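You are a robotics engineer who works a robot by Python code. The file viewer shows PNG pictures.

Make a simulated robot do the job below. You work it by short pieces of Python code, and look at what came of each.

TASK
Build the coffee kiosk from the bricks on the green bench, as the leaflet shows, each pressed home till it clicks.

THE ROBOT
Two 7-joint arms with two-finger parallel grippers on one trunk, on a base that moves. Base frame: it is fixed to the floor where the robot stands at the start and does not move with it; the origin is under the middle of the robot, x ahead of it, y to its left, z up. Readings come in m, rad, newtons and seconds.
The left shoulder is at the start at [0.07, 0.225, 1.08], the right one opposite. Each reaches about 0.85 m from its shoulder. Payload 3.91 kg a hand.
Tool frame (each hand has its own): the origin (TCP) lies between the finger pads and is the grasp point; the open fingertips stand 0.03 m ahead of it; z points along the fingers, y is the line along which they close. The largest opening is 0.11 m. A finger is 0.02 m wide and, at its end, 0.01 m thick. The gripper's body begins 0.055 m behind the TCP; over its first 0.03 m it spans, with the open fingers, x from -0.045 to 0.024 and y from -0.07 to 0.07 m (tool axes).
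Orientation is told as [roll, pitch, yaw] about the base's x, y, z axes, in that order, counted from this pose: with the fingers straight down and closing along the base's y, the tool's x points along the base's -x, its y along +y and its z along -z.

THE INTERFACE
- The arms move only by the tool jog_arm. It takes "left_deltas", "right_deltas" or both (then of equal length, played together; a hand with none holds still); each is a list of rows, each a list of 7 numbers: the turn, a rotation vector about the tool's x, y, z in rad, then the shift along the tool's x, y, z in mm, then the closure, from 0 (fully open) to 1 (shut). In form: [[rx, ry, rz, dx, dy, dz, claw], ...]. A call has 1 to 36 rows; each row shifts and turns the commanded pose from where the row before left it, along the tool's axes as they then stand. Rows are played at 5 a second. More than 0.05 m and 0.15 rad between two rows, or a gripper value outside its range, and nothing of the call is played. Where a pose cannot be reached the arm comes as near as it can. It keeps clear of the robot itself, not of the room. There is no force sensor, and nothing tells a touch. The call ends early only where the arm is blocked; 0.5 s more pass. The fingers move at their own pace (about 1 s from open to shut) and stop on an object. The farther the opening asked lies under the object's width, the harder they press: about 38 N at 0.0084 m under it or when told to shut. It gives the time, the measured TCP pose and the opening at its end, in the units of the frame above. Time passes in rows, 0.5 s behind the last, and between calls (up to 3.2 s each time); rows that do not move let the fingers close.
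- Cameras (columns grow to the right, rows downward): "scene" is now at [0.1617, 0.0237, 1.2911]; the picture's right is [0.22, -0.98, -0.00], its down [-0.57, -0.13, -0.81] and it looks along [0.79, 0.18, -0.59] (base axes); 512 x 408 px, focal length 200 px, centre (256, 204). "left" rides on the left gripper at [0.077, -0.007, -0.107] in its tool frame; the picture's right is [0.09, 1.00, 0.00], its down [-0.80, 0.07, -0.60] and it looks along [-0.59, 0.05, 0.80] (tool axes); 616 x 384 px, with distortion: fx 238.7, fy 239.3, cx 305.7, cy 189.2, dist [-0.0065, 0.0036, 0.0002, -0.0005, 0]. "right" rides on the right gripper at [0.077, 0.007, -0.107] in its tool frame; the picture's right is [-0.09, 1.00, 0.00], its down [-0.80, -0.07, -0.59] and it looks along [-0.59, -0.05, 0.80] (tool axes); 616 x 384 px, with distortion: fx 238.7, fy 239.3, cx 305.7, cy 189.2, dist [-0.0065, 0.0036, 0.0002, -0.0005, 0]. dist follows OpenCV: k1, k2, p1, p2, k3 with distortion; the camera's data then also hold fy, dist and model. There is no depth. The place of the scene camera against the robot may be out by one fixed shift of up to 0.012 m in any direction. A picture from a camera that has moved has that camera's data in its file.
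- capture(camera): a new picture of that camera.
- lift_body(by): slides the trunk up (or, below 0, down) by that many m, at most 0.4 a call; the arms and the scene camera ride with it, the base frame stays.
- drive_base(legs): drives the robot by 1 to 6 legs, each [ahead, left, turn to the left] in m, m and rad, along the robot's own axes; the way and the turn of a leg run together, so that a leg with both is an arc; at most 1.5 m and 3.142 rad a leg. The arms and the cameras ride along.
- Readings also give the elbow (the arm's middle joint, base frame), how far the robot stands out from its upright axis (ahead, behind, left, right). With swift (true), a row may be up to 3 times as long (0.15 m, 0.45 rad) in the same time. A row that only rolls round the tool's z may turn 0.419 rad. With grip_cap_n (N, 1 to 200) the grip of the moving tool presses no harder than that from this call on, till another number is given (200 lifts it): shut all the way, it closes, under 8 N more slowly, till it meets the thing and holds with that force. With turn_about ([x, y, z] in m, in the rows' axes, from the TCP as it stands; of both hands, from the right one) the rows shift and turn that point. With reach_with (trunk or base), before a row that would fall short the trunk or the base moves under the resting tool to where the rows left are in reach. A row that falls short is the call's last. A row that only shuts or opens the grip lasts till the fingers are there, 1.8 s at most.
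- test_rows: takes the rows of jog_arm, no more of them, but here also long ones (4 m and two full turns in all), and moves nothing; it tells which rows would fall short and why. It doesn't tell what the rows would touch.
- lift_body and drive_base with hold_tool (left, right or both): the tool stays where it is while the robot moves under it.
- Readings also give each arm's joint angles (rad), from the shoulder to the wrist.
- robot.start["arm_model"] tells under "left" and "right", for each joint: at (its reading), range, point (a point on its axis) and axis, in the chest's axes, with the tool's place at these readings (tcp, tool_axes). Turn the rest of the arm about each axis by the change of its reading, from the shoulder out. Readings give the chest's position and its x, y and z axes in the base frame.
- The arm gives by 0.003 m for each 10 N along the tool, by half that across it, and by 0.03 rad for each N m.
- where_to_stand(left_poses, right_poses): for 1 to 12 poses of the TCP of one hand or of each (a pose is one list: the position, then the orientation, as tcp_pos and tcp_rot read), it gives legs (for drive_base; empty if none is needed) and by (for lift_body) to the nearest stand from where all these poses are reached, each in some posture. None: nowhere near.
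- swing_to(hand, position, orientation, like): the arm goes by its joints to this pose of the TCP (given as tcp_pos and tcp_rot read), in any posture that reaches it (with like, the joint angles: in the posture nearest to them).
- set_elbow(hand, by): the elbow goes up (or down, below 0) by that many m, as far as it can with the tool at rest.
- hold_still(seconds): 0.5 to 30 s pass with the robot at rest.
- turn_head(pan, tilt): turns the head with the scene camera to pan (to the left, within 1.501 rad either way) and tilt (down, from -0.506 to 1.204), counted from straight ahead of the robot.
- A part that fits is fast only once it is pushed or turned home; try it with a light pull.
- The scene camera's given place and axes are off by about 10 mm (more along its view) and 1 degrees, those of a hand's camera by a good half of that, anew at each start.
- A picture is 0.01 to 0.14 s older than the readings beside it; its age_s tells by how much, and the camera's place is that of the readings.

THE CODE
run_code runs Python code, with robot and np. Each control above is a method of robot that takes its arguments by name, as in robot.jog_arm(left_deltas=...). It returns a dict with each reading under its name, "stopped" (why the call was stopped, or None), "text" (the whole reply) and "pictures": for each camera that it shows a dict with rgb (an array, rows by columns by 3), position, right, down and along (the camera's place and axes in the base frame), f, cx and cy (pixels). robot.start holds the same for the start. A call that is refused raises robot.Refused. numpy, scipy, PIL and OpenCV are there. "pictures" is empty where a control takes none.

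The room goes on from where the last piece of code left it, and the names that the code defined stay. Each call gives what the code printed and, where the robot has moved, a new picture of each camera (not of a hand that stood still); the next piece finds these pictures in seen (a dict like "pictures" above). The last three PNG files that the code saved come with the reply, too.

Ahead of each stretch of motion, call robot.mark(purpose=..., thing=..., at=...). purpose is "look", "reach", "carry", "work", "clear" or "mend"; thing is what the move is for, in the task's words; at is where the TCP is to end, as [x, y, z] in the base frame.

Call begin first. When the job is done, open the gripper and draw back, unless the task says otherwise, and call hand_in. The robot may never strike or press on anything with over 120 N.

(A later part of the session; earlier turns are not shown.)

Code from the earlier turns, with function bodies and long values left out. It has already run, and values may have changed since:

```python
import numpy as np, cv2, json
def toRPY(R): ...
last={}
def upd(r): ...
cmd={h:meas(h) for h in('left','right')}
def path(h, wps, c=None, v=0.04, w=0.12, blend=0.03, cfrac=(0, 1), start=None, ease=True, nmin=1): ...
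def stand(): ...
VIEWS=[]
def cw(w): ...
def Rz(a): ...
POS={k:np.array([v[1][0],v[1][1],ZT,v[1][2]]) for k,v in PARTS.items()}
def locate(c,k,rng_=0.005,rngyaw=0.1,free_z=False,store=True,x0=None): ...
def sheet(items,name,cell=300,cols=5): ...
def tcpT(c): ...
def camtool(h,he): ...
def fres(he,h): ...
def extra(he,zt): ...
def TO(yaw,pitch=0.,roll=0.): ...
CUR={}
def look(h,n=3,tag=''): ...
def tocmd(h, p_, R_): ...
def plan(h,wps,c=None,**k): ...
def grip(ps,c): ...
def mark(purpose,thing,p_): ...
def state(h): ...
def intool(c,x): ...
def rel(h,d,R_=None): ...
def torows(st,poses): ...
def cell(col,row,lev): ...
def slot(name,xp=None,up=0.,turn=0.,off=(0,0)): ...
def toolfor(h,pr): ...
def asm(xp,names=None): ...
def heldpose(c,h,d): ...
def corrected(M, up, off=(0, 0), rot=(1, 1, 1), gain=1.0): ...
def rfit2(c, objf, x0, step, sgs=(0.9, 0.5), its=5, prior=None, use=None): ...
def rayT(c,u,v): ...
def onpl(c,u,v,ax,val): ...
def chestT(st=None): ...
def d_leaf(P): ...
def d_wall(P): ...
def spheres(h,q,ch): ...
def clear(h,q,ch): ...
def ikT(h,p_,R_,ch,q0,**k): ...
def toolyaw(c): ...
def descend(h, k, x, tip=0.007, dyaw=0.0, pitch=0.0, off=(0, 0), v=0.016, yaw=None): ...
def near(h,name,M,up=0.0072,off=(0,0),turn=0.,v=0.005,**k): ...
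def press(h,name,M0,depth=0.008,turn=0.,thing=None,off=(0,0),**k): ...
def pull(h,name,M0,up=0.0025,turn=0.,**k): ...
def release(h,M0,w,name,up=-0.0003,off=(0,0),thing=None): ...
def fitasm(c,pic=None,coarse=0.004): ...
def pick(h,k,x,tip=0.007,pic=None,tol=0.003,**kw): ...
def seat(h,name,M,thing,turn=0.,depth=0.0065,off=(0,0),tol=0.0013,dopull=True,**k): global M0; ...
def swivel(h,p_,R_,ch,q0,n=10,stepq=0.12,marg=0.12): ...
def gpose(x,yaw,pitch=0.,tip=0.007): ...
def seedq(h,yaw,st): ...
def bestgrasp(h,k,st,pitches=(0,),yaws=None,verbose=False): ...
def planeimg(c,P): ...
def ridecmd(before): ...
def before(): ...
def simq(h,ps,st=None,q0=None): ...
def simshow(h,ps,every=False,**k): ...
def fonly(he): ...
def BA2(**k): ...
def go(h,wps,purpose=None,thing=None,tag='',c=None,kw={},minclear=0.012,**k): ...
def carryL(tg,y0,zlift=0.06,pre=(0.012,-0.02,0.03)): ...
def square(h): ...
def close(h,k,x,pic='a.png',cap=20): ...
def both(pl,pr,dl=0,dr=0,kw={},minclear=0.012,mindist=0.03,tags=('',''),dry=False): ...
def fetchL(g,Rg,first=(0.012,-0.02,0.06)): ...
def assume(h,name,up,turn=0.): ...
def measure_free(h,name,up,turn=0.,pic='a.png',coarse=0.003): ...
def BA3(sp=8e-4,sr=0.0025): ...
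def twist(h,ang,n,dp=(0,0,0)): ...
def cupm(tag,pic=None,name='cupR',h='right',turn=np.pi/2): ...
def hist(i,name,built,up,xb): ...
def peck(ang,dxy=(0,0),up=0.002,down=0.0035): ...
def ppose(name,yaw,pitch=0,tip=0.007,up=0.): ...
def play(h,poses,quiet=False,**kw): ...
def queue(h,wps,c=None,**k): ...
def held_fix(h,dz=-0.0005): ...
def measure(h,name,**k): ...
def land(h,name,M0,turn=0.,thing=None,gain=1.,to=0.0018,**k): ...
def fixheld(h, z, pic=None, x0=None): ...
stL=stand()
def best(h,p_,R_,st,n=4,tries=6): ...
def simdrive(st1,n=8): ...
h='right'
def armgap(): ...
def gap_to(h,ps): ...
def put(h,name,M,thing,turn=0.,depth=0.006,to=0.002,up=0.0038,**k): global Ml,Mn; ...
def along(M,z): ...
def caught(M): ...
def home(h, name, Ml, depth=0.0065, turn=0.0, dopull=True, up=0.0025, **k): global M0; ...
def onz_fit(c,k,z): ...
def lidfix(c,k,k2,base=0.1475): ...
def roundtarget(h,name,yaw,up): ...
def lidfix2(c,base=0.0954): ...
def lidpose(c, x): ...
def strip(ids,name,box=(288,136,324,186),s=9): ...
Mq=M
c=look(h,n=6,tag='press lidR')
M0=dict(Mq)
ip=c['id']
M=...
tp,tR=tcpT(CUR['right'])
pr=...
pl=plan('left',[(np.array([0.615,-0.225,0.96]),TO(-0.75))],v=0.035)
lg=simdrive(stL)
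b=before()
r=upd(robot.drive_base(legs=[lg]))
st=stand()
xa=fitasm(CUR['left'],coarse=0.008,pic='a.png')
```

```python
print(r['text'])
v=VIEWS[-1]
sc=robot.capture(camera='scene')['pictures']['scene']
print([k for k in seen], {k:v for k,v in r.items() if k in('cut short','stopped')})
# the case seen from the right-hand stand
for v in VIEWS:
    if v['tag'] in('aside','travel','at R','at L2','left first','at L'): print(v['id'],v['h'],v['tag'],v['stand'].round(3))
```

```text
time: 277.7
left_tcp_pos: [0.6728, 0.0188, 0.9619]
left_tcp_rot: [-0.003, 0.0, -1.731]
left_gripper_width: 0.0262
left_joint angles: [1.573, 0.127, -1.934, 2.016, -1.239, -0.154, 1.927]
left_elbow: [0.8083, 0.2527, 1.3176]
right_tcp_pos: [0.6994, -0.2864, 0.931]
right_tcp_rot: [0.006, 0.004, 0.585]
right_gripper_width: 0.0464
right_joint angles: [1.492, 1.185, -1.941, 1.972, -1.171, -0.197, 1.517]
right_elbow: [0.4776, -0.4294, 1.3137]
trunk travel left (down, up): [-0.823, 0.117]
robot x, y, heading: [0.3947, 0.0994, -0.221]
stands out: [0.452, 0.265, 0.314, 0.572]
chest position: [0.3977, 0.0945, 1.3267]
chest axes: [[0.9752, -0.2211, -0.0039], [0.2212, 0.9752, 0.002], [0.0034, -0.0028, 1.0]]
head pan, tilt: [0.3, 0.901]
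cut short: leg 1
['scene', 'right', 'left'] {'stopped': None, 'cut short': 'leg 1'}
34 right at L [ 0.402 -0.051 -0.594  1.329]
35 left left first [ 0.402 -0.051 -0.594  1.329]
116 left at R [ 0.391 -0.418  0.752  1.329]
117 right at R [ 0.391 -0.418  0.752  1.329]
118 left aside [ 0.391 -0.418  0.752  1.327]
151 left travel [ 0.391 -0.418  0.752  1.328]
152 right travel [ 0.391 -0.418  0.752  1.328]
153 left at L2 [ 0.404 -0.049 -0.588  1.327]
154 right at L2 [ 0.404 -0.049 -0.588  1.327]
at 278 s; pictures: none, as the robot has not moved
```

```python
POS['base']=xa[:4].copy();h='left'
g,Rg=gpose(POS['blue4'],POS['blue4'][3]-np.pi/2);tp,tR=tcpT(CUR[h])
wp=[(np.array([0.73,-0.285,0.955]),TO(-2.3)),(np.array([0.85,-0.31,0.94]),TO(-2.35)),(np.array([0.978,-0.21,0.94]),TO(-2.0)),(np.array([0.99,0.08,0.915]),TO(-1.57)),(g+[0,-0.02,0.075],Rg),(g+[0,0,0.04],Rg)]
assert gap_to(h,plan(h,wp,blend=0.033,v=0.042))>0.03
c=go(h,wp,'reach','blue 2x2 brick','pre blue4',c=cw(0.048),cfrac=(0.2,1),blend=0.033,v=0.042,minclear=0.02)
xk,cost=locate(c,'blue4',0.006,0.06);print(xk,cost,POS['blue4'])
x1=pick(h,'blue4',xk,dyaw=-np.pi/2,pic='a.png')
```

```text
arm to arm 0.159
sim rows 24 max err 0.0001 leaflet (np.float64(0.045), 'cam') row 3 wall (np.float64(0.053), 'body') row 22 end q [ 1.48  1.46 -2.29  1.23 -0.78  0.24  0.87]
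pre blue4 rows 24 t 283.6 q [ 1.39  1.46 -2.2   1.22 -0.78  0.24  0.85] clear 0.113 wrist 0.052 body
  tool(T) [1.00958 0.30358 0.85088] [-0.0037 -0.0045 -1.1709] cam-read mm [-1.  -0.1 -1.6] cmd-tool mm [ 0.2 -2.8  5.9] mrad [ 4. -7.  2.] w 0.0482
[1.00734 0.30439 0.77924 0.40574] 0.301 [1.00924 0.30317 0.77924 0.39784]
blue4 down: part from fingertips fwd,left,up mm [ 0.2 -0.8 -9.6] yaw err 0.001 cost 0.284 cmd-tool [-1.8 -3.   4.2]
Traceback (most recent call last):
  File "code155", line 7, in <module>
    x1=pick(h,'blue4',xk,dyaw=-np.pi/2,pic='a.png')
  File "code46", line 4, in pick
    if r['stopped'] or abs(lat)>tol or abs(-d[2]-want)>0.002: raise RuntimeError('check before closing')
                                                              ^^^^^^^^^^^^^^^^^^^^^^^^^^^^^^^^^^^^^^^^^^
RuntimeError: check before closing
at 285 s; pictures: scene, left
```

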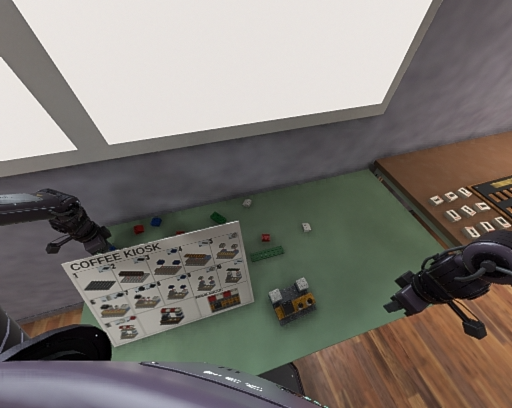

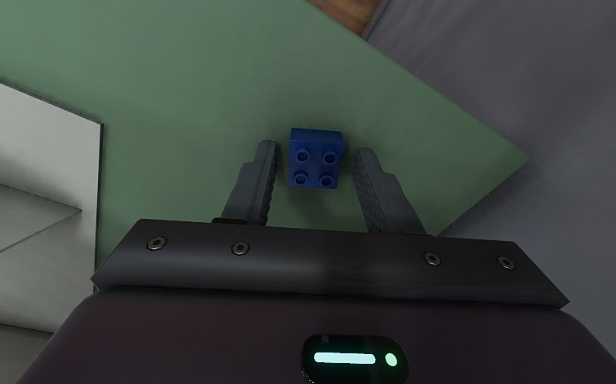

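```python
c=CUR[h];x1,co=locate(c,'blue4',0.002,0.0,free_z=True,store=False,x0=xk);x1=close(h,'blue4',x1,pic='b.png')
def turnfor(h,name,yaw):
    # quarter turns of the part that give about this tool yaw
    o=[(abs((toRPY(toolfor(h,slot(name,turn=t))[1])[2]-yaw+np.pi)%(2*np.pi)-np.pi),t) for t in np.arange(4)*np.pi/2];return min(o)[1]
turn=turnfor(h,'blueL2',-3.06);tg=toolfor(h,slot('blueL2',up=0.022,turn=turn));print(turn,tg[0],toRPY(tg[1]))
tp,tR=tcpT(CUR[h])
wp=[(tp+[0,0,0.04],tR),(tp+[-0.004,-0.03,0.075],tR),(np.array([0.99,0.08,0.915]),TO(-1.57)),(np.array([0.978,-0.21,0.94]),TO(-2.2)),(np.array([0.845,-0.305,0.94]),TO(-2.8)),(tg[0]+[0.012,-0.02,0.028],tg[1]),tg]
c=go(h,wp,'carry','blue 2x2 brick','hover blueL2',kw=dict(grip_cap_n=200),blend=0.033,v=0.042,minclear=0.02)
M=measure(h,'blueL2',turn=turn,coarse=0.006,pic='a.png')
```

```text
blue4 closed: w 0.0307 t 286.4 in tool mm [ 0.4  0.1 40. ] rot [-0.002  0.    -1.569] cost 0.314
4.71238898038469 [ 0.67849 -0.22765  0.88598] [ 0.      -0.00177 -3.05753]
sim rows 26 max err 0.0 leaflet (np.float64(0.044), 'body') row 12 wall (np.float64(0.056), 'body') row 0 end q [ 1.44  0.15 -2.05  1.79 -1.12 -0.23  0.72]
hover blueL2 rows 26 t 292.6 q [ 1.39  0.19 -2.01  1.81 -1.15 -0.28  0.69] clear 0.046 cam 0.23 upper
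  tool(T) [ 0.67467 -0.2265   0.88631] [-0.0068  0.0026 -3.0619] cam-read mm [-1.6 -0.7 -1.1] cmd-tool mm [ 1.3 -4.3  1.3] mrad [-1. -4.  3.] w 0.0303
blueL2 err mm [-3.58  0.23 22.33] mrad [ 7. -5. -7.] cost 0.363 | plate [ 0.6509 -0.2768  0.7792  0.0852 -0.0001  0.001 ] | held [ 0.4  0.2 40. ] d [ 0.1  0.1  0.   1.4 -0.2 -0.7]
at 293 s; pictures: scene, left, b.png, a.png
```

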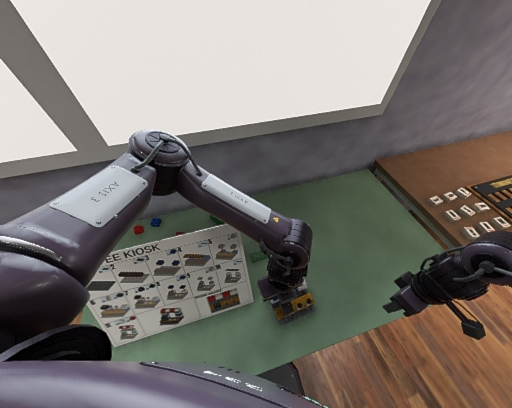

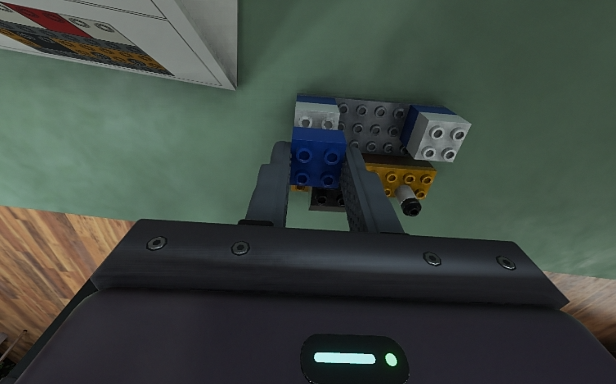

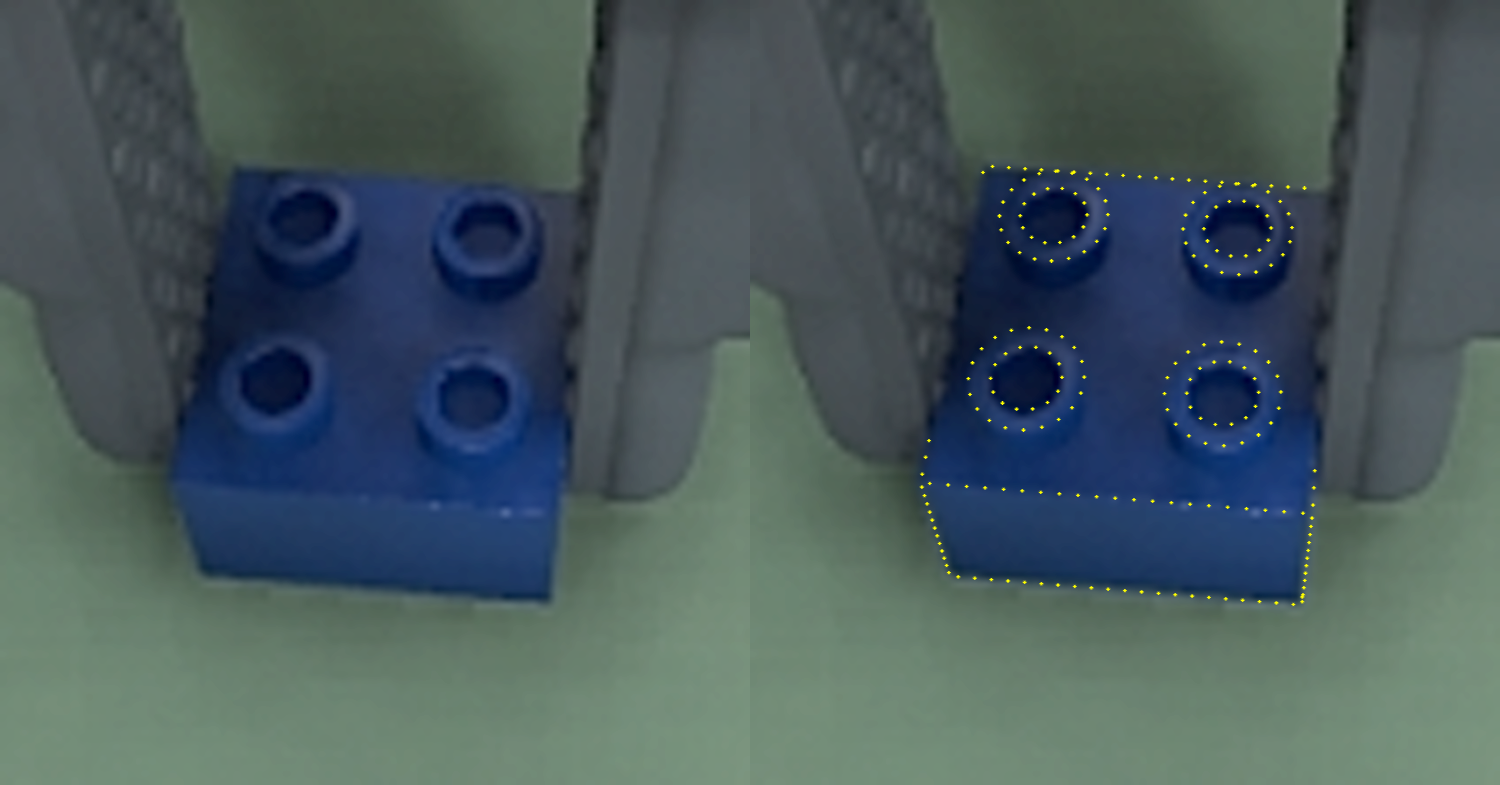

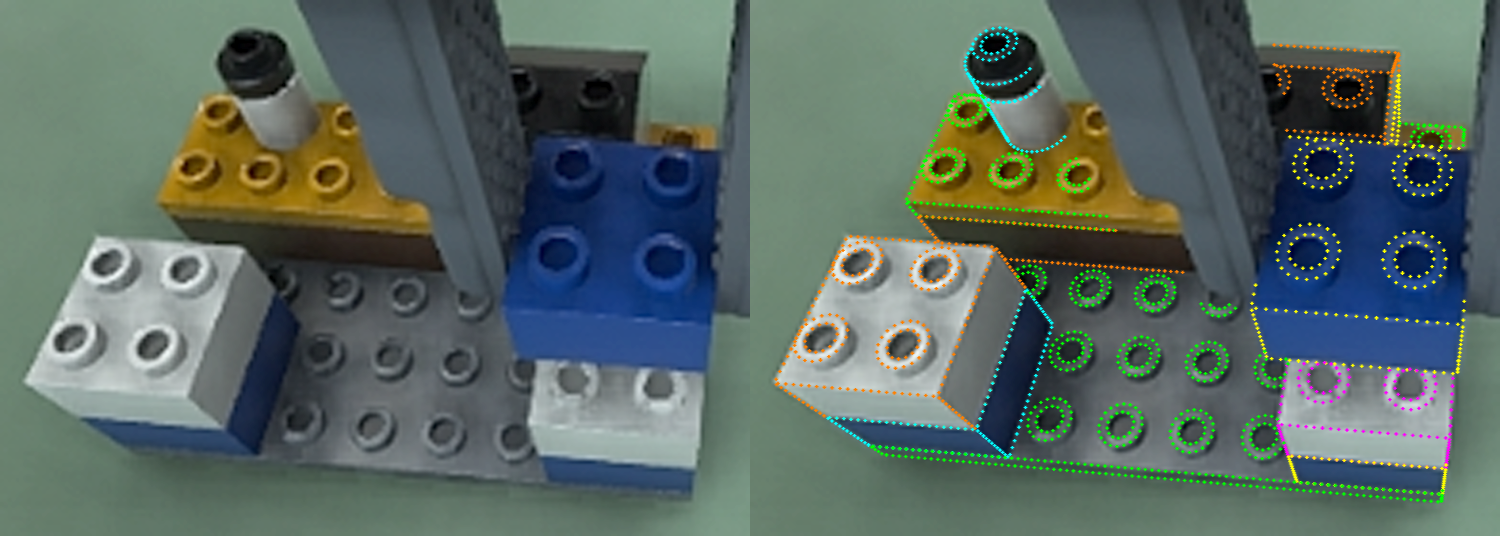

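```python
M=put(h,'blueL2',M,'blue 2x2 brick',turn=turn,depth=0.0055,up=0.0035)
```

```text
blueL2 err mm [0.19 0.21 7.4 ] mrad [ 0. -1.  1.] cost 0.347 | plate [ 0.6515 -0.278   0.7795  0.0865 -0.0002  0.001 ] | held [ 0.4  0.2 40. ] d [-0.1  0.   0.   0.3 -0.2 -1.2]
blueL2 err mm [-0.22 -0.1   2.89] mrad [-1. -2.  4.] cost 0.35 | plate [ 0.6513 -0.277   0.7786  0.0808 -0.0001  0.0011] | held [ 0.5  0.2 39.8] d [ 0.2 -0.  -0.3  1.  -0.3 -0.6]
  as if on the lead-in: off [-0.09 -0.12] shift -0.24
blueL2 err mm [-0.16 -0.13 -0.34] mrad [-1. -3.  2.] cost 0.329 | plate [ 0.6517 -0.2786  0.7788  0.082   0.0001  0.002 ] | held [ 0.6  0.2 39.7] d [ 0.   0.  -0.1  1.1 -0.4 -0.6]
  dropped mm 3.23 off [ 0.04 -0.14]
blueL2 err mm [-0.16 -0.07 -0.25] mrad [-2. -4.  2.] cost 0.349 | plate [ 0.6511 -0.277   0.7818  0.0826  0.0033  0.0052] | held [ 0.6  0.2 39.7] d [ 0.  -0.  -0.   0.8 -0.3 -1. ]
  hand rose mm 3.3 3.2
at 297 s; pictures: scene, left, a.png, b.png
```

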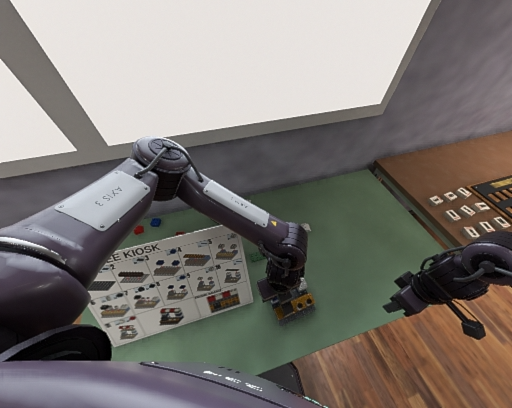

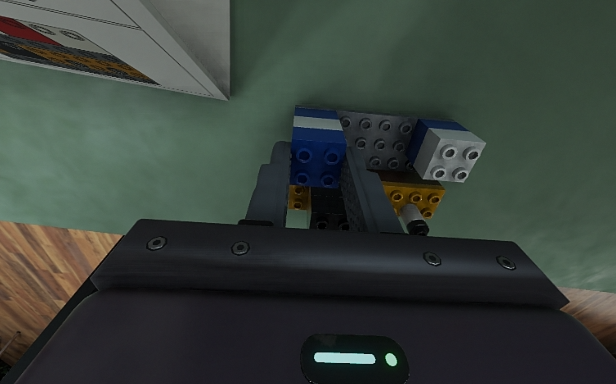

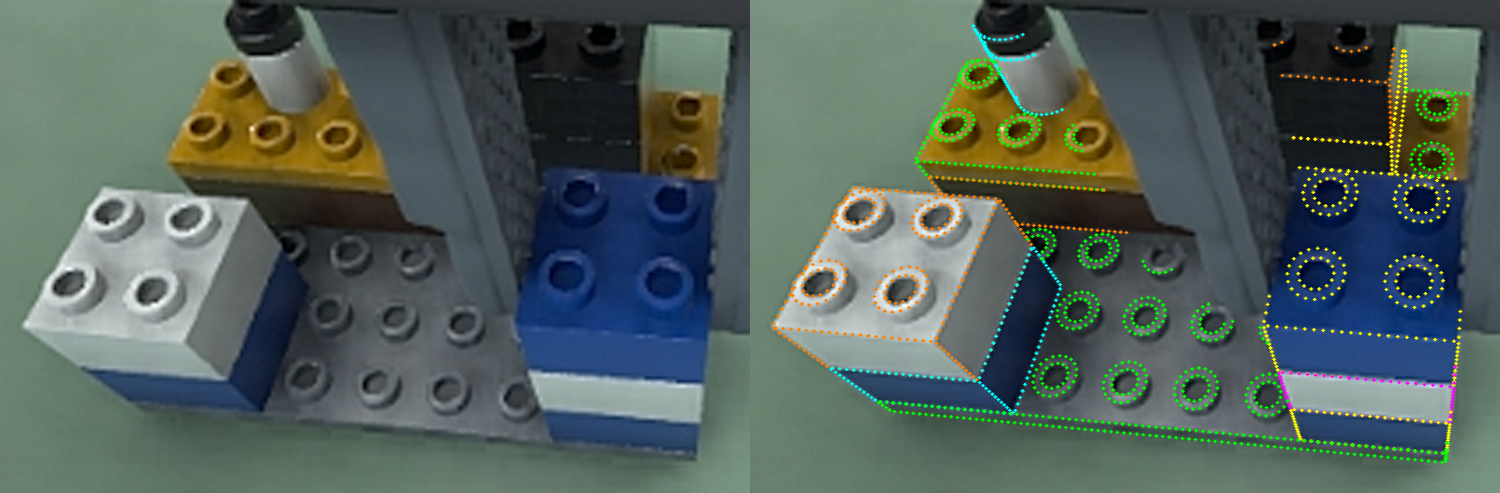

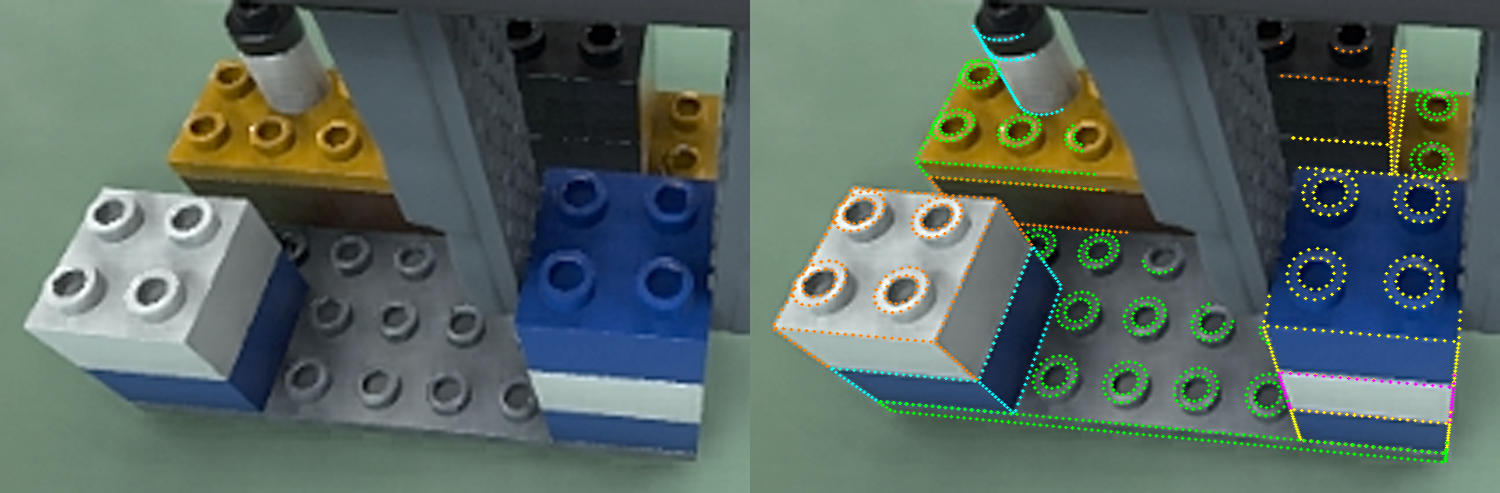

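```python
release(h,M0,0.041,'blueL2',thing='blue 2x2 brick')
st=stand();yb=POS['base'][3]
for pt in (-0.4,-0.47):
    for yw in (yb-np.pi,yb-np.pi/2): print(pt,round(yw,2),best(h,*ppose('blueR2',yw,pt),st))
PT=-0.45;xk=POS['blue2'];g,Rg=gpose(xk,xk[3]-np.pi/2,PT,0.004);tp,tR=tcpT(CUR[h])
wp=[(tp+[0,0,0.035],tR),(tp+[0.02,-0.025,0.06],tR),(np.array([0.845,-0.305,0.94]),TO(-2.8)),(np.array([0.978,-0.21,0.94]),TO(-2.0)),(np.array([1.005,-0.03,0.91]),TO(-1.2,-0.1)),(np.array([1.05,0.11,0.875]),TO(-0.5,-0.38)),(g-Rg[:,2]*0.04,Rg)]
o=simshow(h,plan(h,wp+[(g,Rg)],blend=0.03,v=0.042,w=0.135),every=True)
```

```text
released blueL2 w 0.0414 t 298.1
-0.4 -3.06 (0.087, 'body', [1.35, 0.05, -2.04, 1.24, -0.92, 0.32, 0.34])
-0.4 -1.49 (0.059, 'cam', [1.24, 0.26, -1.99, 1.71, -0.7, -0.55, 1.91])
-0.47 -3.06 (0.084, 'body', [1.33, 0.06, -2.03, 1.19, -0.91, 0.4, 0.3])
-0.47 -1.49 (0.053, 'cam', [1.22, 0.31, -2.01, 1.75, -0.58, -0.6, 1.83])
sim rows 27 max err 0.0 leaflet (np.float64(0.043), 'body') row 8 wall (np.float64(0.018), 'body') row 26 end q [ 1.05  1.26 -1.92  1.28 -0.28 -0.08  1.89]
[ 1.38  0.19 -2.    1.77 -1.15 -0.27  0.67] 0.0 0.045 cam 0.229 upper
[ 1.45  0.19 -1.95  1.77 -1.2  -0.2   0.67] 0.0 0.059 cam 0.235 upper
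[ 1.49  0.2  -1.94  1.69 -1.2  -0.12  0.64] 0.0 0.064 cam 0.234 upper
[ 1.52  0.21 -1.95  1.58 -1.19 -0.06  0.59] 0.0 0.052 body 0.233 upper
[ 1.53  0.2  -1.95  1.45 -1.18  0.    0.55] 0.0 0.055 body 0.204 cam
[ 1.54  0.19 -1.96  1.32 -1.18  0.06  0.51] 0.0 0.064 body 0.169 cam
[ 1.54  0.22 -1.95  1.28 -1.19  0.07  0.56] 0.0 0.057 body 0.148 cam
[ 1.53  0.28 -1.95  1.28 -1.19  0.07  0.64] 0.0 0.047 body 0.131 cam
[ 1.53  0.33 -1.94  1.26 -1.19  0.07  0.71] 0.0 0.043 body 0.116 cam
[ 1.53  0.37 -1.94  1.24 -1.19  0.08  0.78] 0.0 0.047 body 0.102 cam
[ 1.53  0.41 -1.94  1.21 -1.19  0.09  0.84] 0.0 0.054 body 0.089 cam
[ 1.52  0.46 -1.94  1.19 -1.19  0.09  0.91] 0.0 0.062 body 0.078 body
[ 1.51  0.55 -1.92  1.25 -1.17  0.07  1.01] 0.0 0.062 body 0.072 body
[ 1.49  0.66 -1.9   1.33 -1.15  0.03  1.1 ] 0.0 0.062 body 0.072 body
[ 1.47  0.76 -1.89  1.39 -1.13  0.    1.19] 0.0 0.067 body 0.074 body
[ 1.45  0.86 -1.87  1.44 -1.1  -0.02  1.27] 0.0 0.07 body 0.071 body
[ 1.43  0.95 -1.86  1.48 -1.07 -0.04  1.35] 0.0 0.075 body 0.067 body
[ 1.41  1.03 -1.86  1.51 -1.04 -0.05  1.42] 0.0 0.08 body 0.06 body
[ 1.37  1.12 -1.85  1.54 -0.96 -0.08  1.48] 0.0 0.086 body 0.054 body
[ 1.34  1.2  -1.85  1.57 -0.88 -0.1   1.53] 0.0 0.087 cam 0.049 body
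[ 1.3   1.27 -1.85  1.58 -0.79 -0.12  1.59] 0.0 0.087 cam 0.046 body
[ 1.26  1.33 -1.85  1.58 -0.69 -0.13  1.65] 0.0 0.074 cam 0.044 body
[ 1.22  1.38 -1.86  1.58 -0.6  -0.14  1.72] 0.0 0.064 cam 0.043 body
[ 1.17  1.41 -1.87  1.54 -0.48 -0.14  1.79] 0.0 0.061 cam 0.041 body
[ 1.11  1.38 -1.9   1.45 -0.35 -0.14  1.86] 0.0 0.065 cam 0.034 body
[ 1.07  1.3  -1.92  1.34 -0.3  -0.1   1.88] 0.0 0.071 fore 0.023 body
[ 1.05  1.26 -1.92  1.28 -0.28 -0.08  1.89] 0.0 0.069 fore 0.018 body
at 298 s; pictures: scene, left
```

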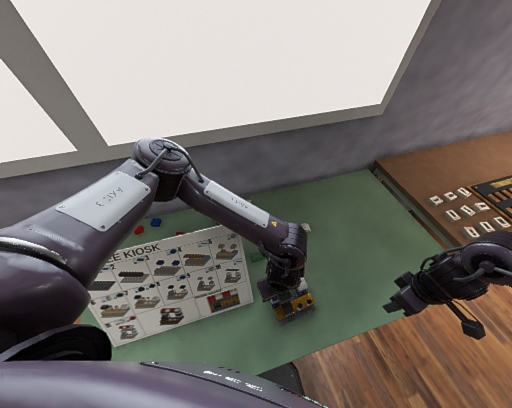

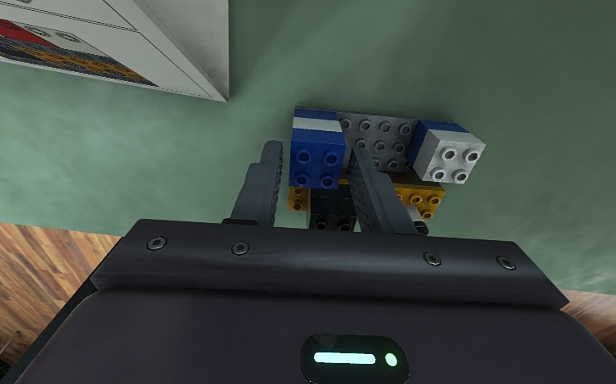

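```python
c=go(h,wp,'reach','blue 2x2 brick','pre blue2',c=cw(0.046),cfrac=(0.2,1),blend=0.03,v=0.042,w=0.135,minclear=0.02)
xk,cost=locate(c,'blue2',0.006,0.06);print(xk,cost,POS['blue2'])
xf_,co=locate(c,'blue2',0.002,0.0,free_z=True,store=False,x0=xk);print(xf_,co)
xr,co=locate(c,'rs2',0.006,0.06,free_z=True,store=False);print(xr,co)
sheet([(c,'blue2',xf_),(c,'rs2',xr)],'a.png',cols=2,cell=400)
g_=c['rgb'].astype(float);gr=g_[...,1]-g_[...,0]
```

```text
sim rows 26 max err 0.0 leaflet (np.float64(0.043), 'body') row 8 wall (np.float64(0.034), 'body') row 25 end q [ 1.11  1.4  -1.9   1.45 -0.35 -0.13  1.85]
pre blue2 rows 26 t 304.5 q [ 1.02  1.4  -1.8   1.45 -0.35 -0.13  1.83] clear 0.068 cam 0.033 body
  tool(T) [1.07344 0.15291 0.84811] [-0.0017 -0.4525 -0.3544] cam-read mm [-0.  -1.3  1.6] cmd-tool mm [-0.3 -1.8  3. ] mrad [ 2. -3.  3.] w 0.0465
[1.10007 0.14435 0.77924 1.21717] 0.285 [1.10109 0.14396 0.77924 1.22078]
[1.09996 0.14437 0.77936 1.21685] 0.286
[1.08528 0.21204 0.77853 1.71401] 0.268
at 305 s; pictures: scene, left, a.png
```

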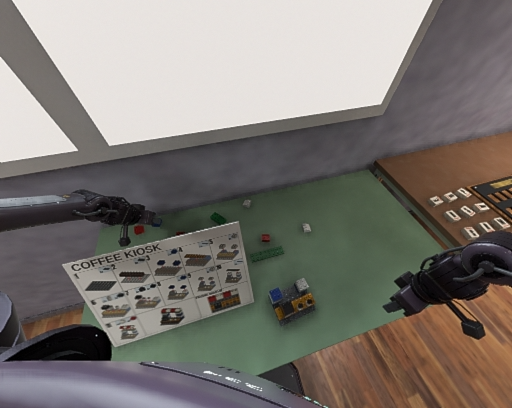

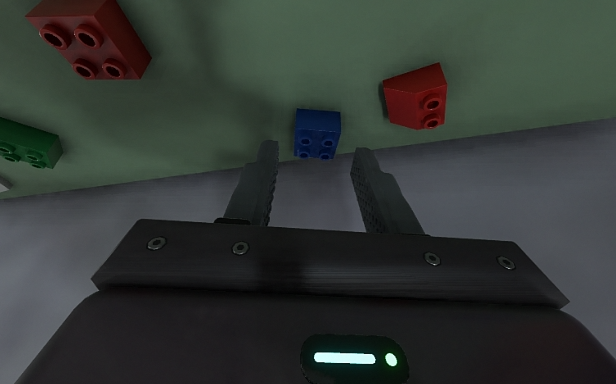

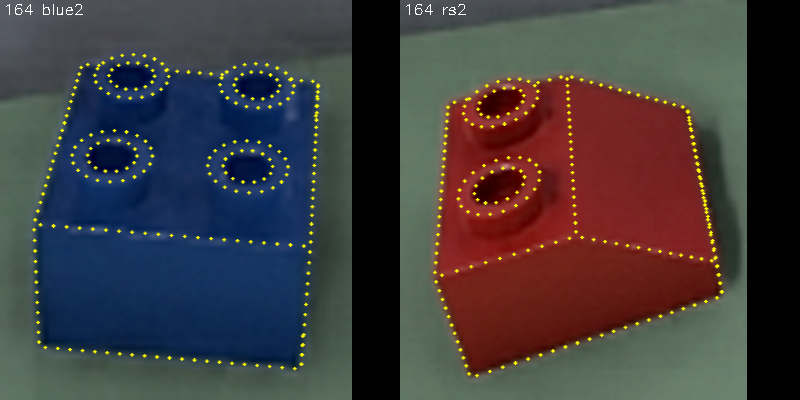

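```python
def slant(h,k,x,yw,pitch,tip,fwd=0.,v=0.015):
    Rg=TO(yw,pitch);tipc=np.array(x[:3])+Rz(yw)@[fwd,0,tip+0.01*abs(np.sin(pitch))];g=tipc-Rg[:,2]*0.03
    ps=plan(h,[(g-Rg[:,2]*0.022,Rg),(g,Rg)],v=v,blend=0.008);simshow(h,ps);r=play(h,ps,quiet=True);c=look(h,tag='down '+k);state(h)
    x1,cost=locate(c,k,0.002,0.0,free_z=True,x0=x,store=False);tp,tR=tcpT(c);d=Rz(yw).T@(x1[:3]-tp-tR[:,2]*0.03);print(k,'part from fingertips fwd,left,up mm',(d*1000).round(1),cost,clear(h,np.array(last[h+'_joint angles']),chestT()))
    return x1,d,r
xk=xf_.copy();xk[2]+=0.0005
x1,d,r=slant(h,'blue2',xk,xk[3]-np.pi/2,PT,0.003,fwd=0.0015)
if not r['stopped'] and abs(d[1])<0.003 and -0.011<d[2]<-0.005 and abs(d[0]+0.0015)<0.003: x1=close(h,'blue2',x1,pic='a.png')
```

```text
sim rows 5 max err 0.0002 leaflet (np.float64(0.069), 'cam') row 0 wall (np.float64(0.018), 'body') row 4 end q [ 0.98  1.27 -1.81  1.29 -0.31 -0.1   1.86]
  tool(T) [1.08948 0.14937 0.81454] [-0.0032 -0.4529 -0.3561] cam-read mm [-0.4  0.1  0.6] cmd-tool mm [-0.6 -2.8  2.7] mrad [ 6. -2.  7.] w 0.0465
blue2 part from fingertips fwd,left,up mm [-0.3 -0.4 -8.5] 0.385 (np.float64(0.067), 'fore', np.float64(0.019), 'body')
blue2 closed: w 0.0308 t 307.2 in tool mm [ 3.7  0.3 37.6] rot [-0.352  0.35  -1.529] cost 0.345
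at 307 s; pictures: scene, left, a.png
```

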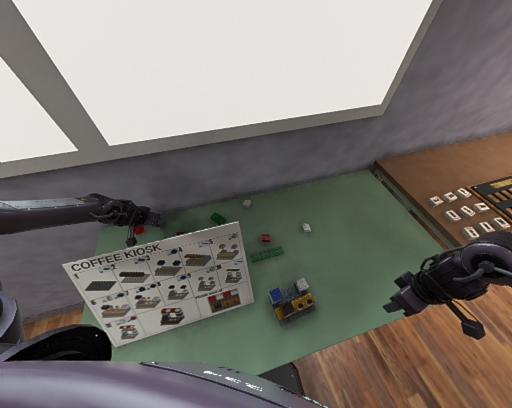

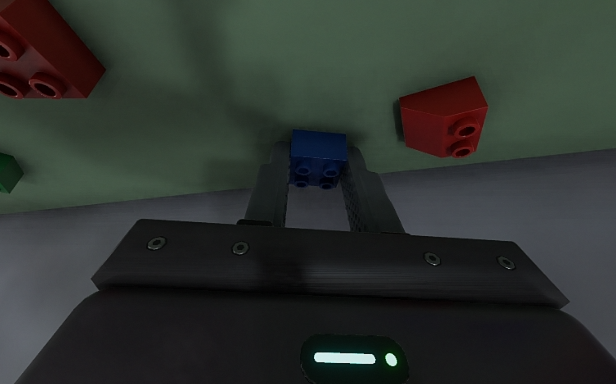

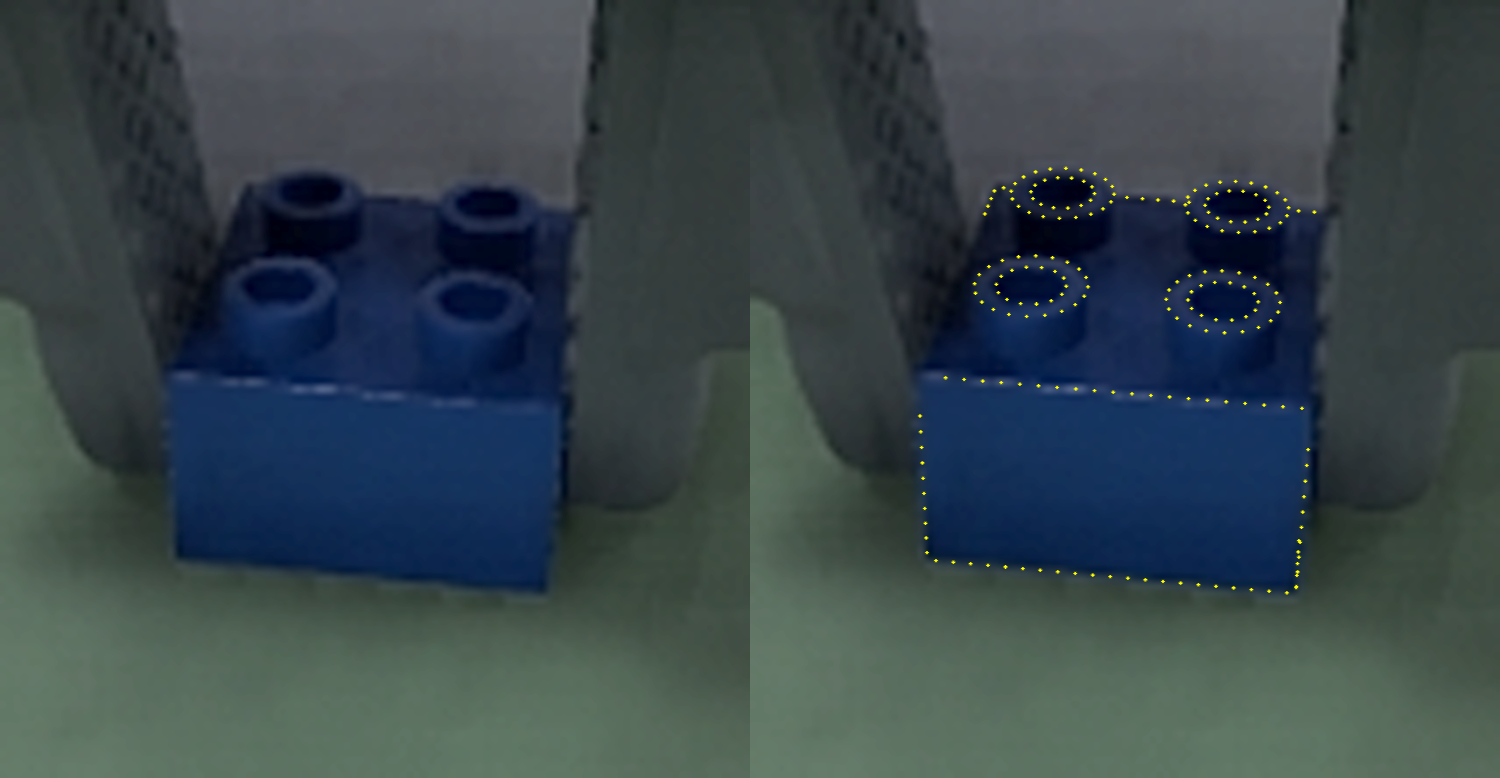

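```python
turn=turnfor(h,'blueR2',-3.06);tg=toolfor(h,slot('blueR2',up=0.022,turn=turn));print(turn,tg[0],toRPY(tg[1]))
tp,tR=tcpT(CUR[h])
wp=[(tp-tR[:,2]*0.04,tR),(np.array([1.05,0.11,0.885]),TO(-0.5,-0.38)),(np.array([1.005,-0.03,0.915]),TO(-1.2,-0.1)),(np.array([0.978,-0.21,0.94]),TO(-2.0,-0.05)),(np.array([0.85,-0.315,0.94]),TO(-2.65,-0.2)),(tg[0]+[0.018,-0.004,0.028],tg[1]),tg]
assert gap_to(h,plan(h,wp,blend=0.03,v=0.042,w=0.135))>0.03
c=go(h,wp,'carry','blue 2x2 brick','hover blueR2',kw=dict(grip_cap_n=200),blend=0.03,v=0.042,w=0.135,minclear=0.018)
M=measure(h,'blueR2',turn=turn,coarse=0.006,pic='a.png',htilt=0.03)
```

```text
4.71238898038469 [ 0.70042 -0.32251  0.88104] [ 0.      -0.44827 -3.05959]
arm to arm 0.119
sim rows 25 max err 0.0002 leaflet (np.float64(0.047), 'body') row 16 wall (np.float64(0.027), 'body') row 0 end q [ 1.32  0.08 -1.92  1.23 -1.03  0.31  0.28]
hover blueR2 rows 25 t 313.4 q [ 1.31  0.12 -1.89  1.27 -1.05  0.28  0.27] clear 0.089 body 0.237 upper
  tool(T) [ 0.69935 -0.32338  0.88237] [-0.0037 -0.442  -3.0556] cam-read mm [-1.7 -1.5 -0. ] cmd-tool mm [ 0.3 -2.3  1.8] mrad [ 2. -1.  3.] w 0.0305
blueR2 err mm [ 1.41 -2.4  23.64] mrad [-1.  2. -1.] cost 0.38 | plate [ 0.6497 -0.2769  0.779   0.0799  0.0006  0.0017] | held [ 3.9  0.2 36.9] d [  0.3  -0.1  -0.7   6.2  -1.1 -10. ]
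at 313 s; pictures: scene, left, a.png
```

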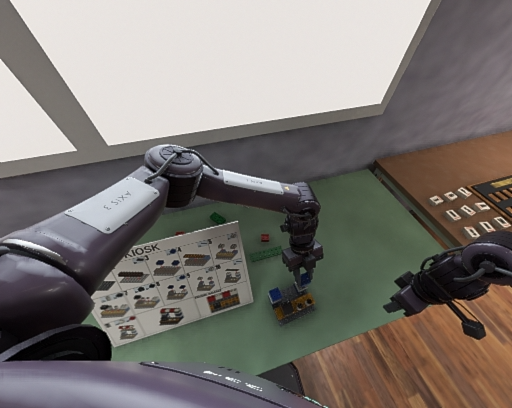

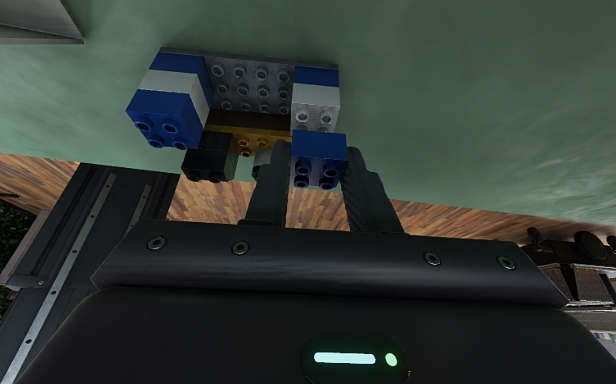

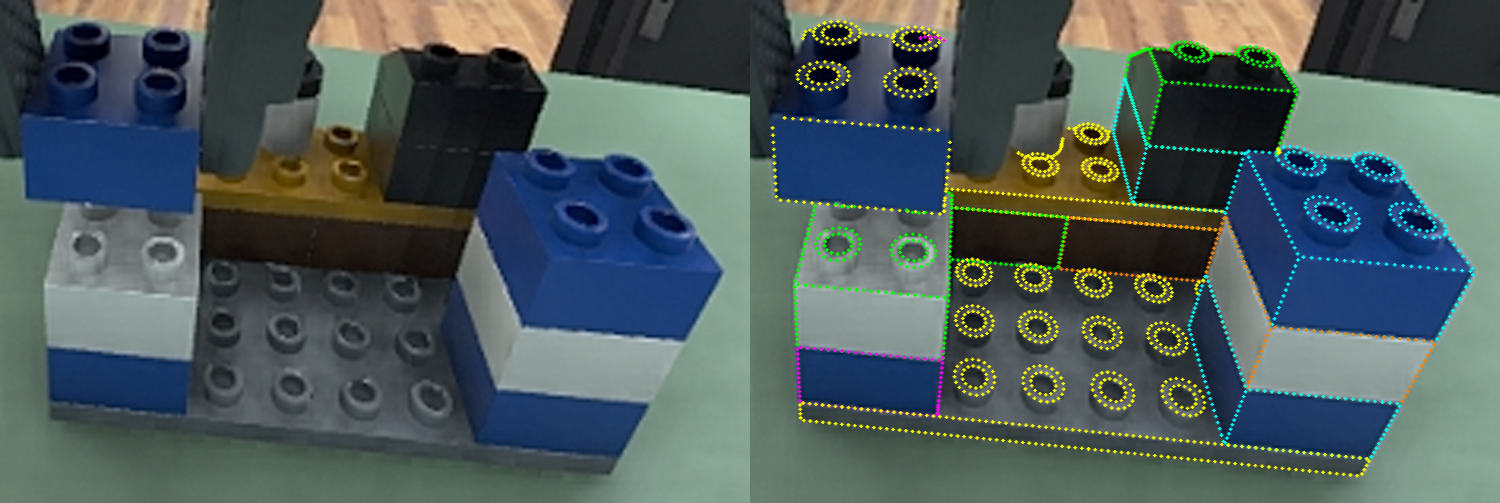

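```python
M=put(h,'blueR2',M,'blue 2x2 brick',turn=turn,depth=0.0055,up=0.0035)
```

```text
blueR2 err mm [-0.74  1.8   7.68] mrad [-1.  2. -2.] cost 0.376 | plate [ 0.6509 -0.2783  0.7788  0.0815 -0.0004  0.0007] | held [ 4.1  0.2 36.7] d [ 0.1  0.  -0.3  1.3 -0.4 -0.2]
blueR2 err mm [-0.64 -0.35  3.35] mrad [-2.  4. -6.] cost 0.373 | plate [ 0.6511 -0.2769  0.7792  0.0838 -0.      0.0006] | held [ 4.   0.2 36.8] d [-0.1  0.   0.1  1.7 -0.3 -0.7]
  as if on the lead-in: off [-0.91 -0.42] shift -0.55
Traceback (most recent call last):
  File "code162", line 1, in <module>
    M=put(h,'blueR2',M,'blue 2x2 brick',turn=turn,depth=0.0055,up=0.0035)
  File "code130", line 6, in put
    if not caught(Ml): raise RuntimeError('not caught')
                       ^^^^^^^^^^^^^^^^^^^^^^^^^^^^^^^^
RuntimeError: not caught
at 316 s; pictures: scene, left, a.png
```

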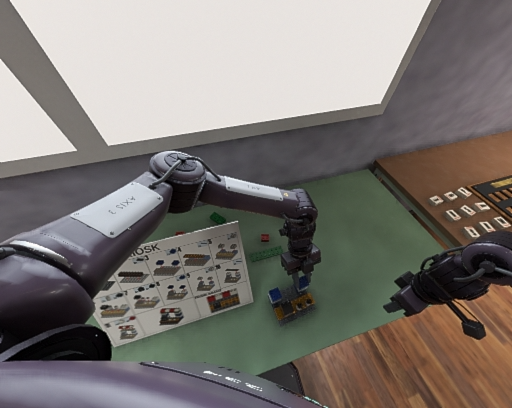

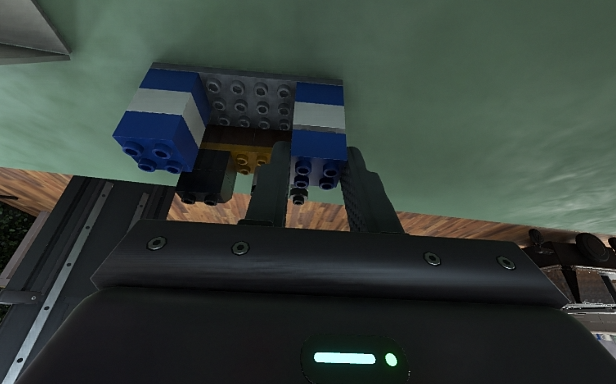

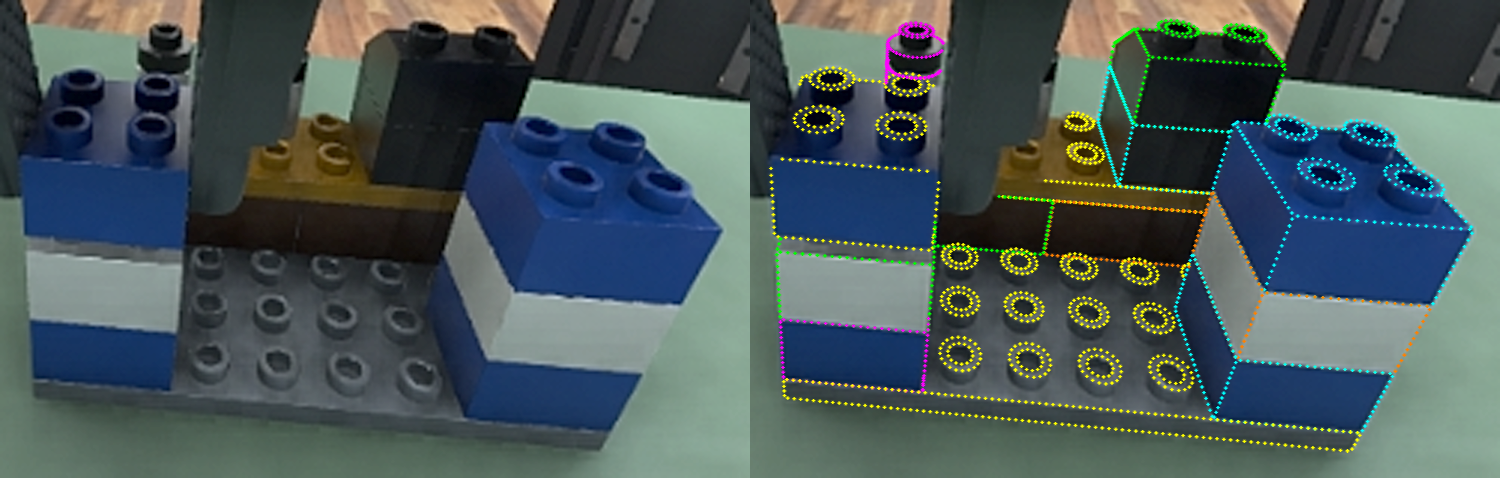

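```python
r=play(h,path(h,[rel(h,(0,0.0003,-0.002))],v=0.001,ease=False,nmin=2),quiet=True);look(h,tag='land2 blueR2');Ml=measure(h,'blueR2',turn=turn,coarse=0.002,pic='a.png');Ml['to']=0.0;print(caught(Ml));state(h)
```

```text
blueR2 err mm [-0.77 -0.37  2.59] mrad [-4.  9. -5.] cost 0.371 | plate [ 0.6513 -0.2772  0.7793  0.0835 -0.0003  0.0007] | held [ 3.9  0.2 36.9] d [-0.1  0.   0.1  1.3 -0.1 -1.6]
  as if on the lead-in: off [-0.09 -0.34] shift 0.21
True
  tool(T) [ 0.69881 -0.32153  0.86164] [-0.0023 -0.445  -3.0532] cam-read mm [ 0.9 -0.8  1. ] cmd-tool mm [-0.8 -3.3 -2.1] mrad [ 4. -5.  2.] w 0.0305
at 317 s; pictures: scene, a.png
```

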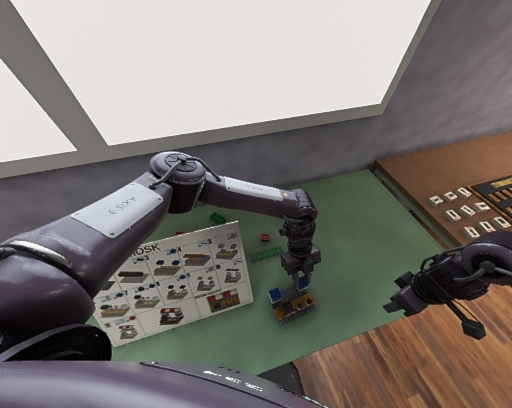

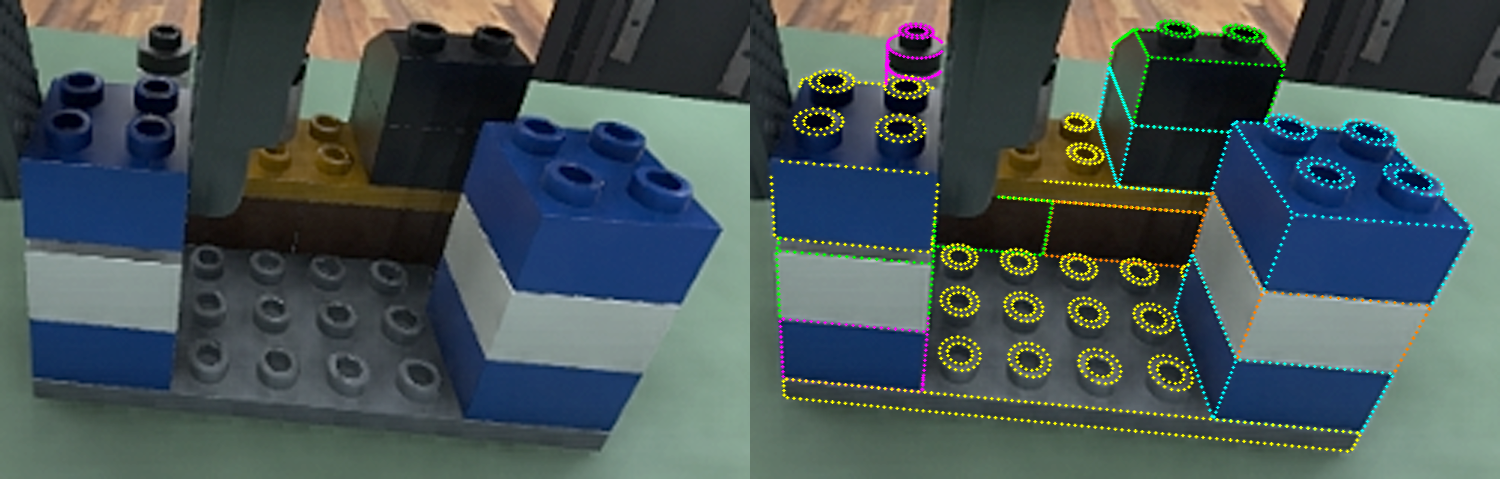

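```python
M=home(h,'blueR2',Ml,turn=turn,depth=0.0055,up=0.0035)
```

```text
blueR2 err mm [-0.8  -0.33  0.51] mrad [-2. 10. -4.] cost 0.384 | plate [ 0.6511 -0.2776  0.7782  0.0838 -0.0009  0.0017] | held [ 4.   0.2 36.9] d [ 0.1 -0.   0.  -1.  -0.1  0. ]
  dropped mm 2.08 off [-1.4  -0.44]
Traceback (most recent call last):
  File "code164", line 1, in <module>
    M=home(h,'blueR2',Ml,turn=turn,depth=0.0055,up=0.0035)
  File "code131", line 11, in home
    if Ml['e'][2]-M['e'][2]<0.002 or np.linalg.norm(e[:2])>0.0007: raise RuntimeError('not home')
                                                                   ^^^^^^^^^^^^^^^^^^^^^^^^^^^^^^
RuntimeError: not home
at 317 s; pictures: scene, left, a.png
```

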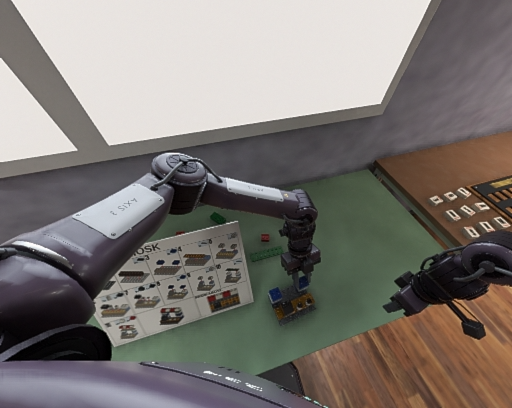

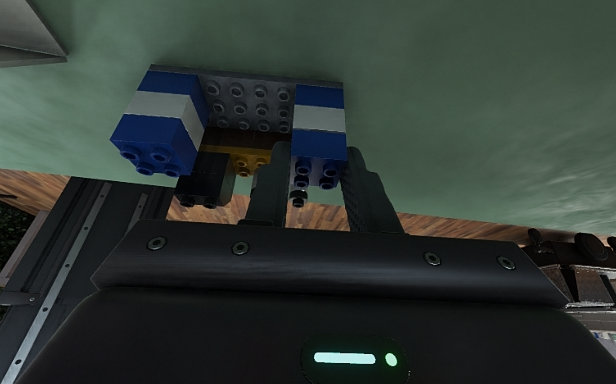

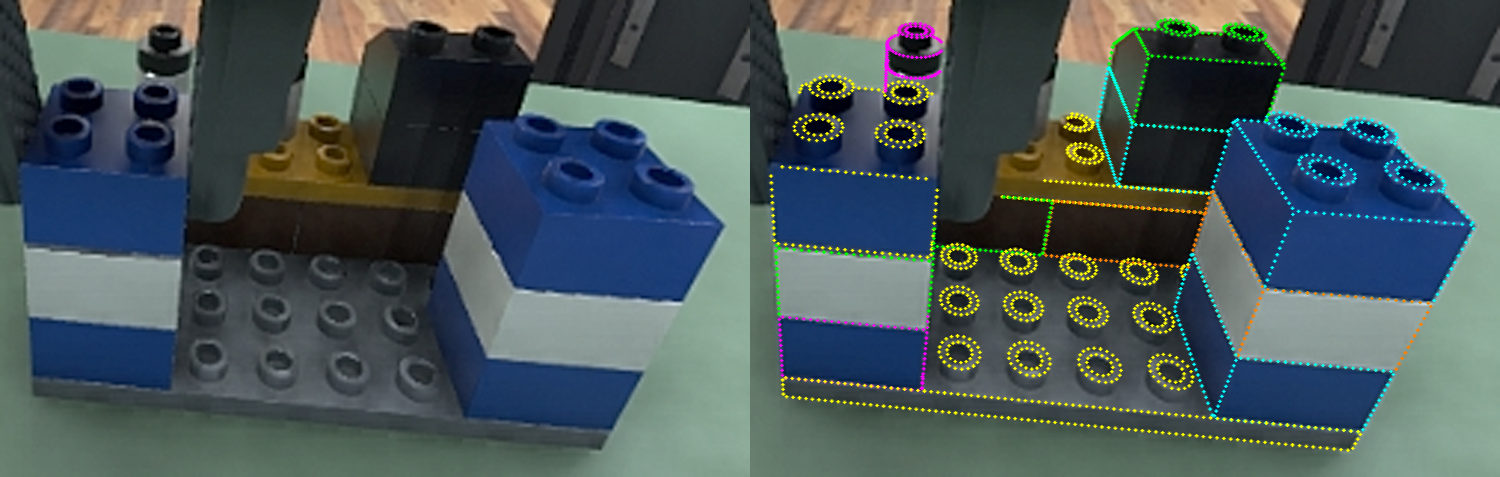

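```python
Mp=measure.last;state(h)
r=play(h,path(h,[rel(h,(0,0,-0.003))],v=0.0015,ease=False,nmin=2),quiet=True);look(h,tag='press2 blueR2');M=measure(h,'blueR2',turn=turn,coarse=0.002,pic='a.png');print(along(M,0.));state(h)
```

```text
tool(T) [ 0.69863 -0.32198  0.85846] [-0.0033 -0.4479 -3.0531] cam-read mm [-0.7 -0.5  0.2] cmd-tool mm [-0.6 -2.9 -4.7] mrad [ 4. -8.  2.] w 0.0305
blueR2 err mm [-0.59 -0.38 -0.52] mrad [-2. 10. -4.] cost 0.385 | plate [ 0.6511 -0.2775  0.7793  0.0824 -0.0008  0.0015] | held [ 4.1  0.2 36.7] d [ 0.1  0.  -0.1  0.4 -0.4  0.7]
(array([ 0.00012, -0.00035,  0.     ]), np.float64(0.00022375394322773695))
  tool(T) [ 0.69866 -0.32199  0.85848] [-0.0038 -0.4481 -3.0537] cam-read mm [-0.7 -0.4  0.2] cmd-tool mm [-0.6 -2.9 -7.7] mrad [ 3. -8.  3.] w 0.0305
at 318 s; pictures: scene, a.png
```

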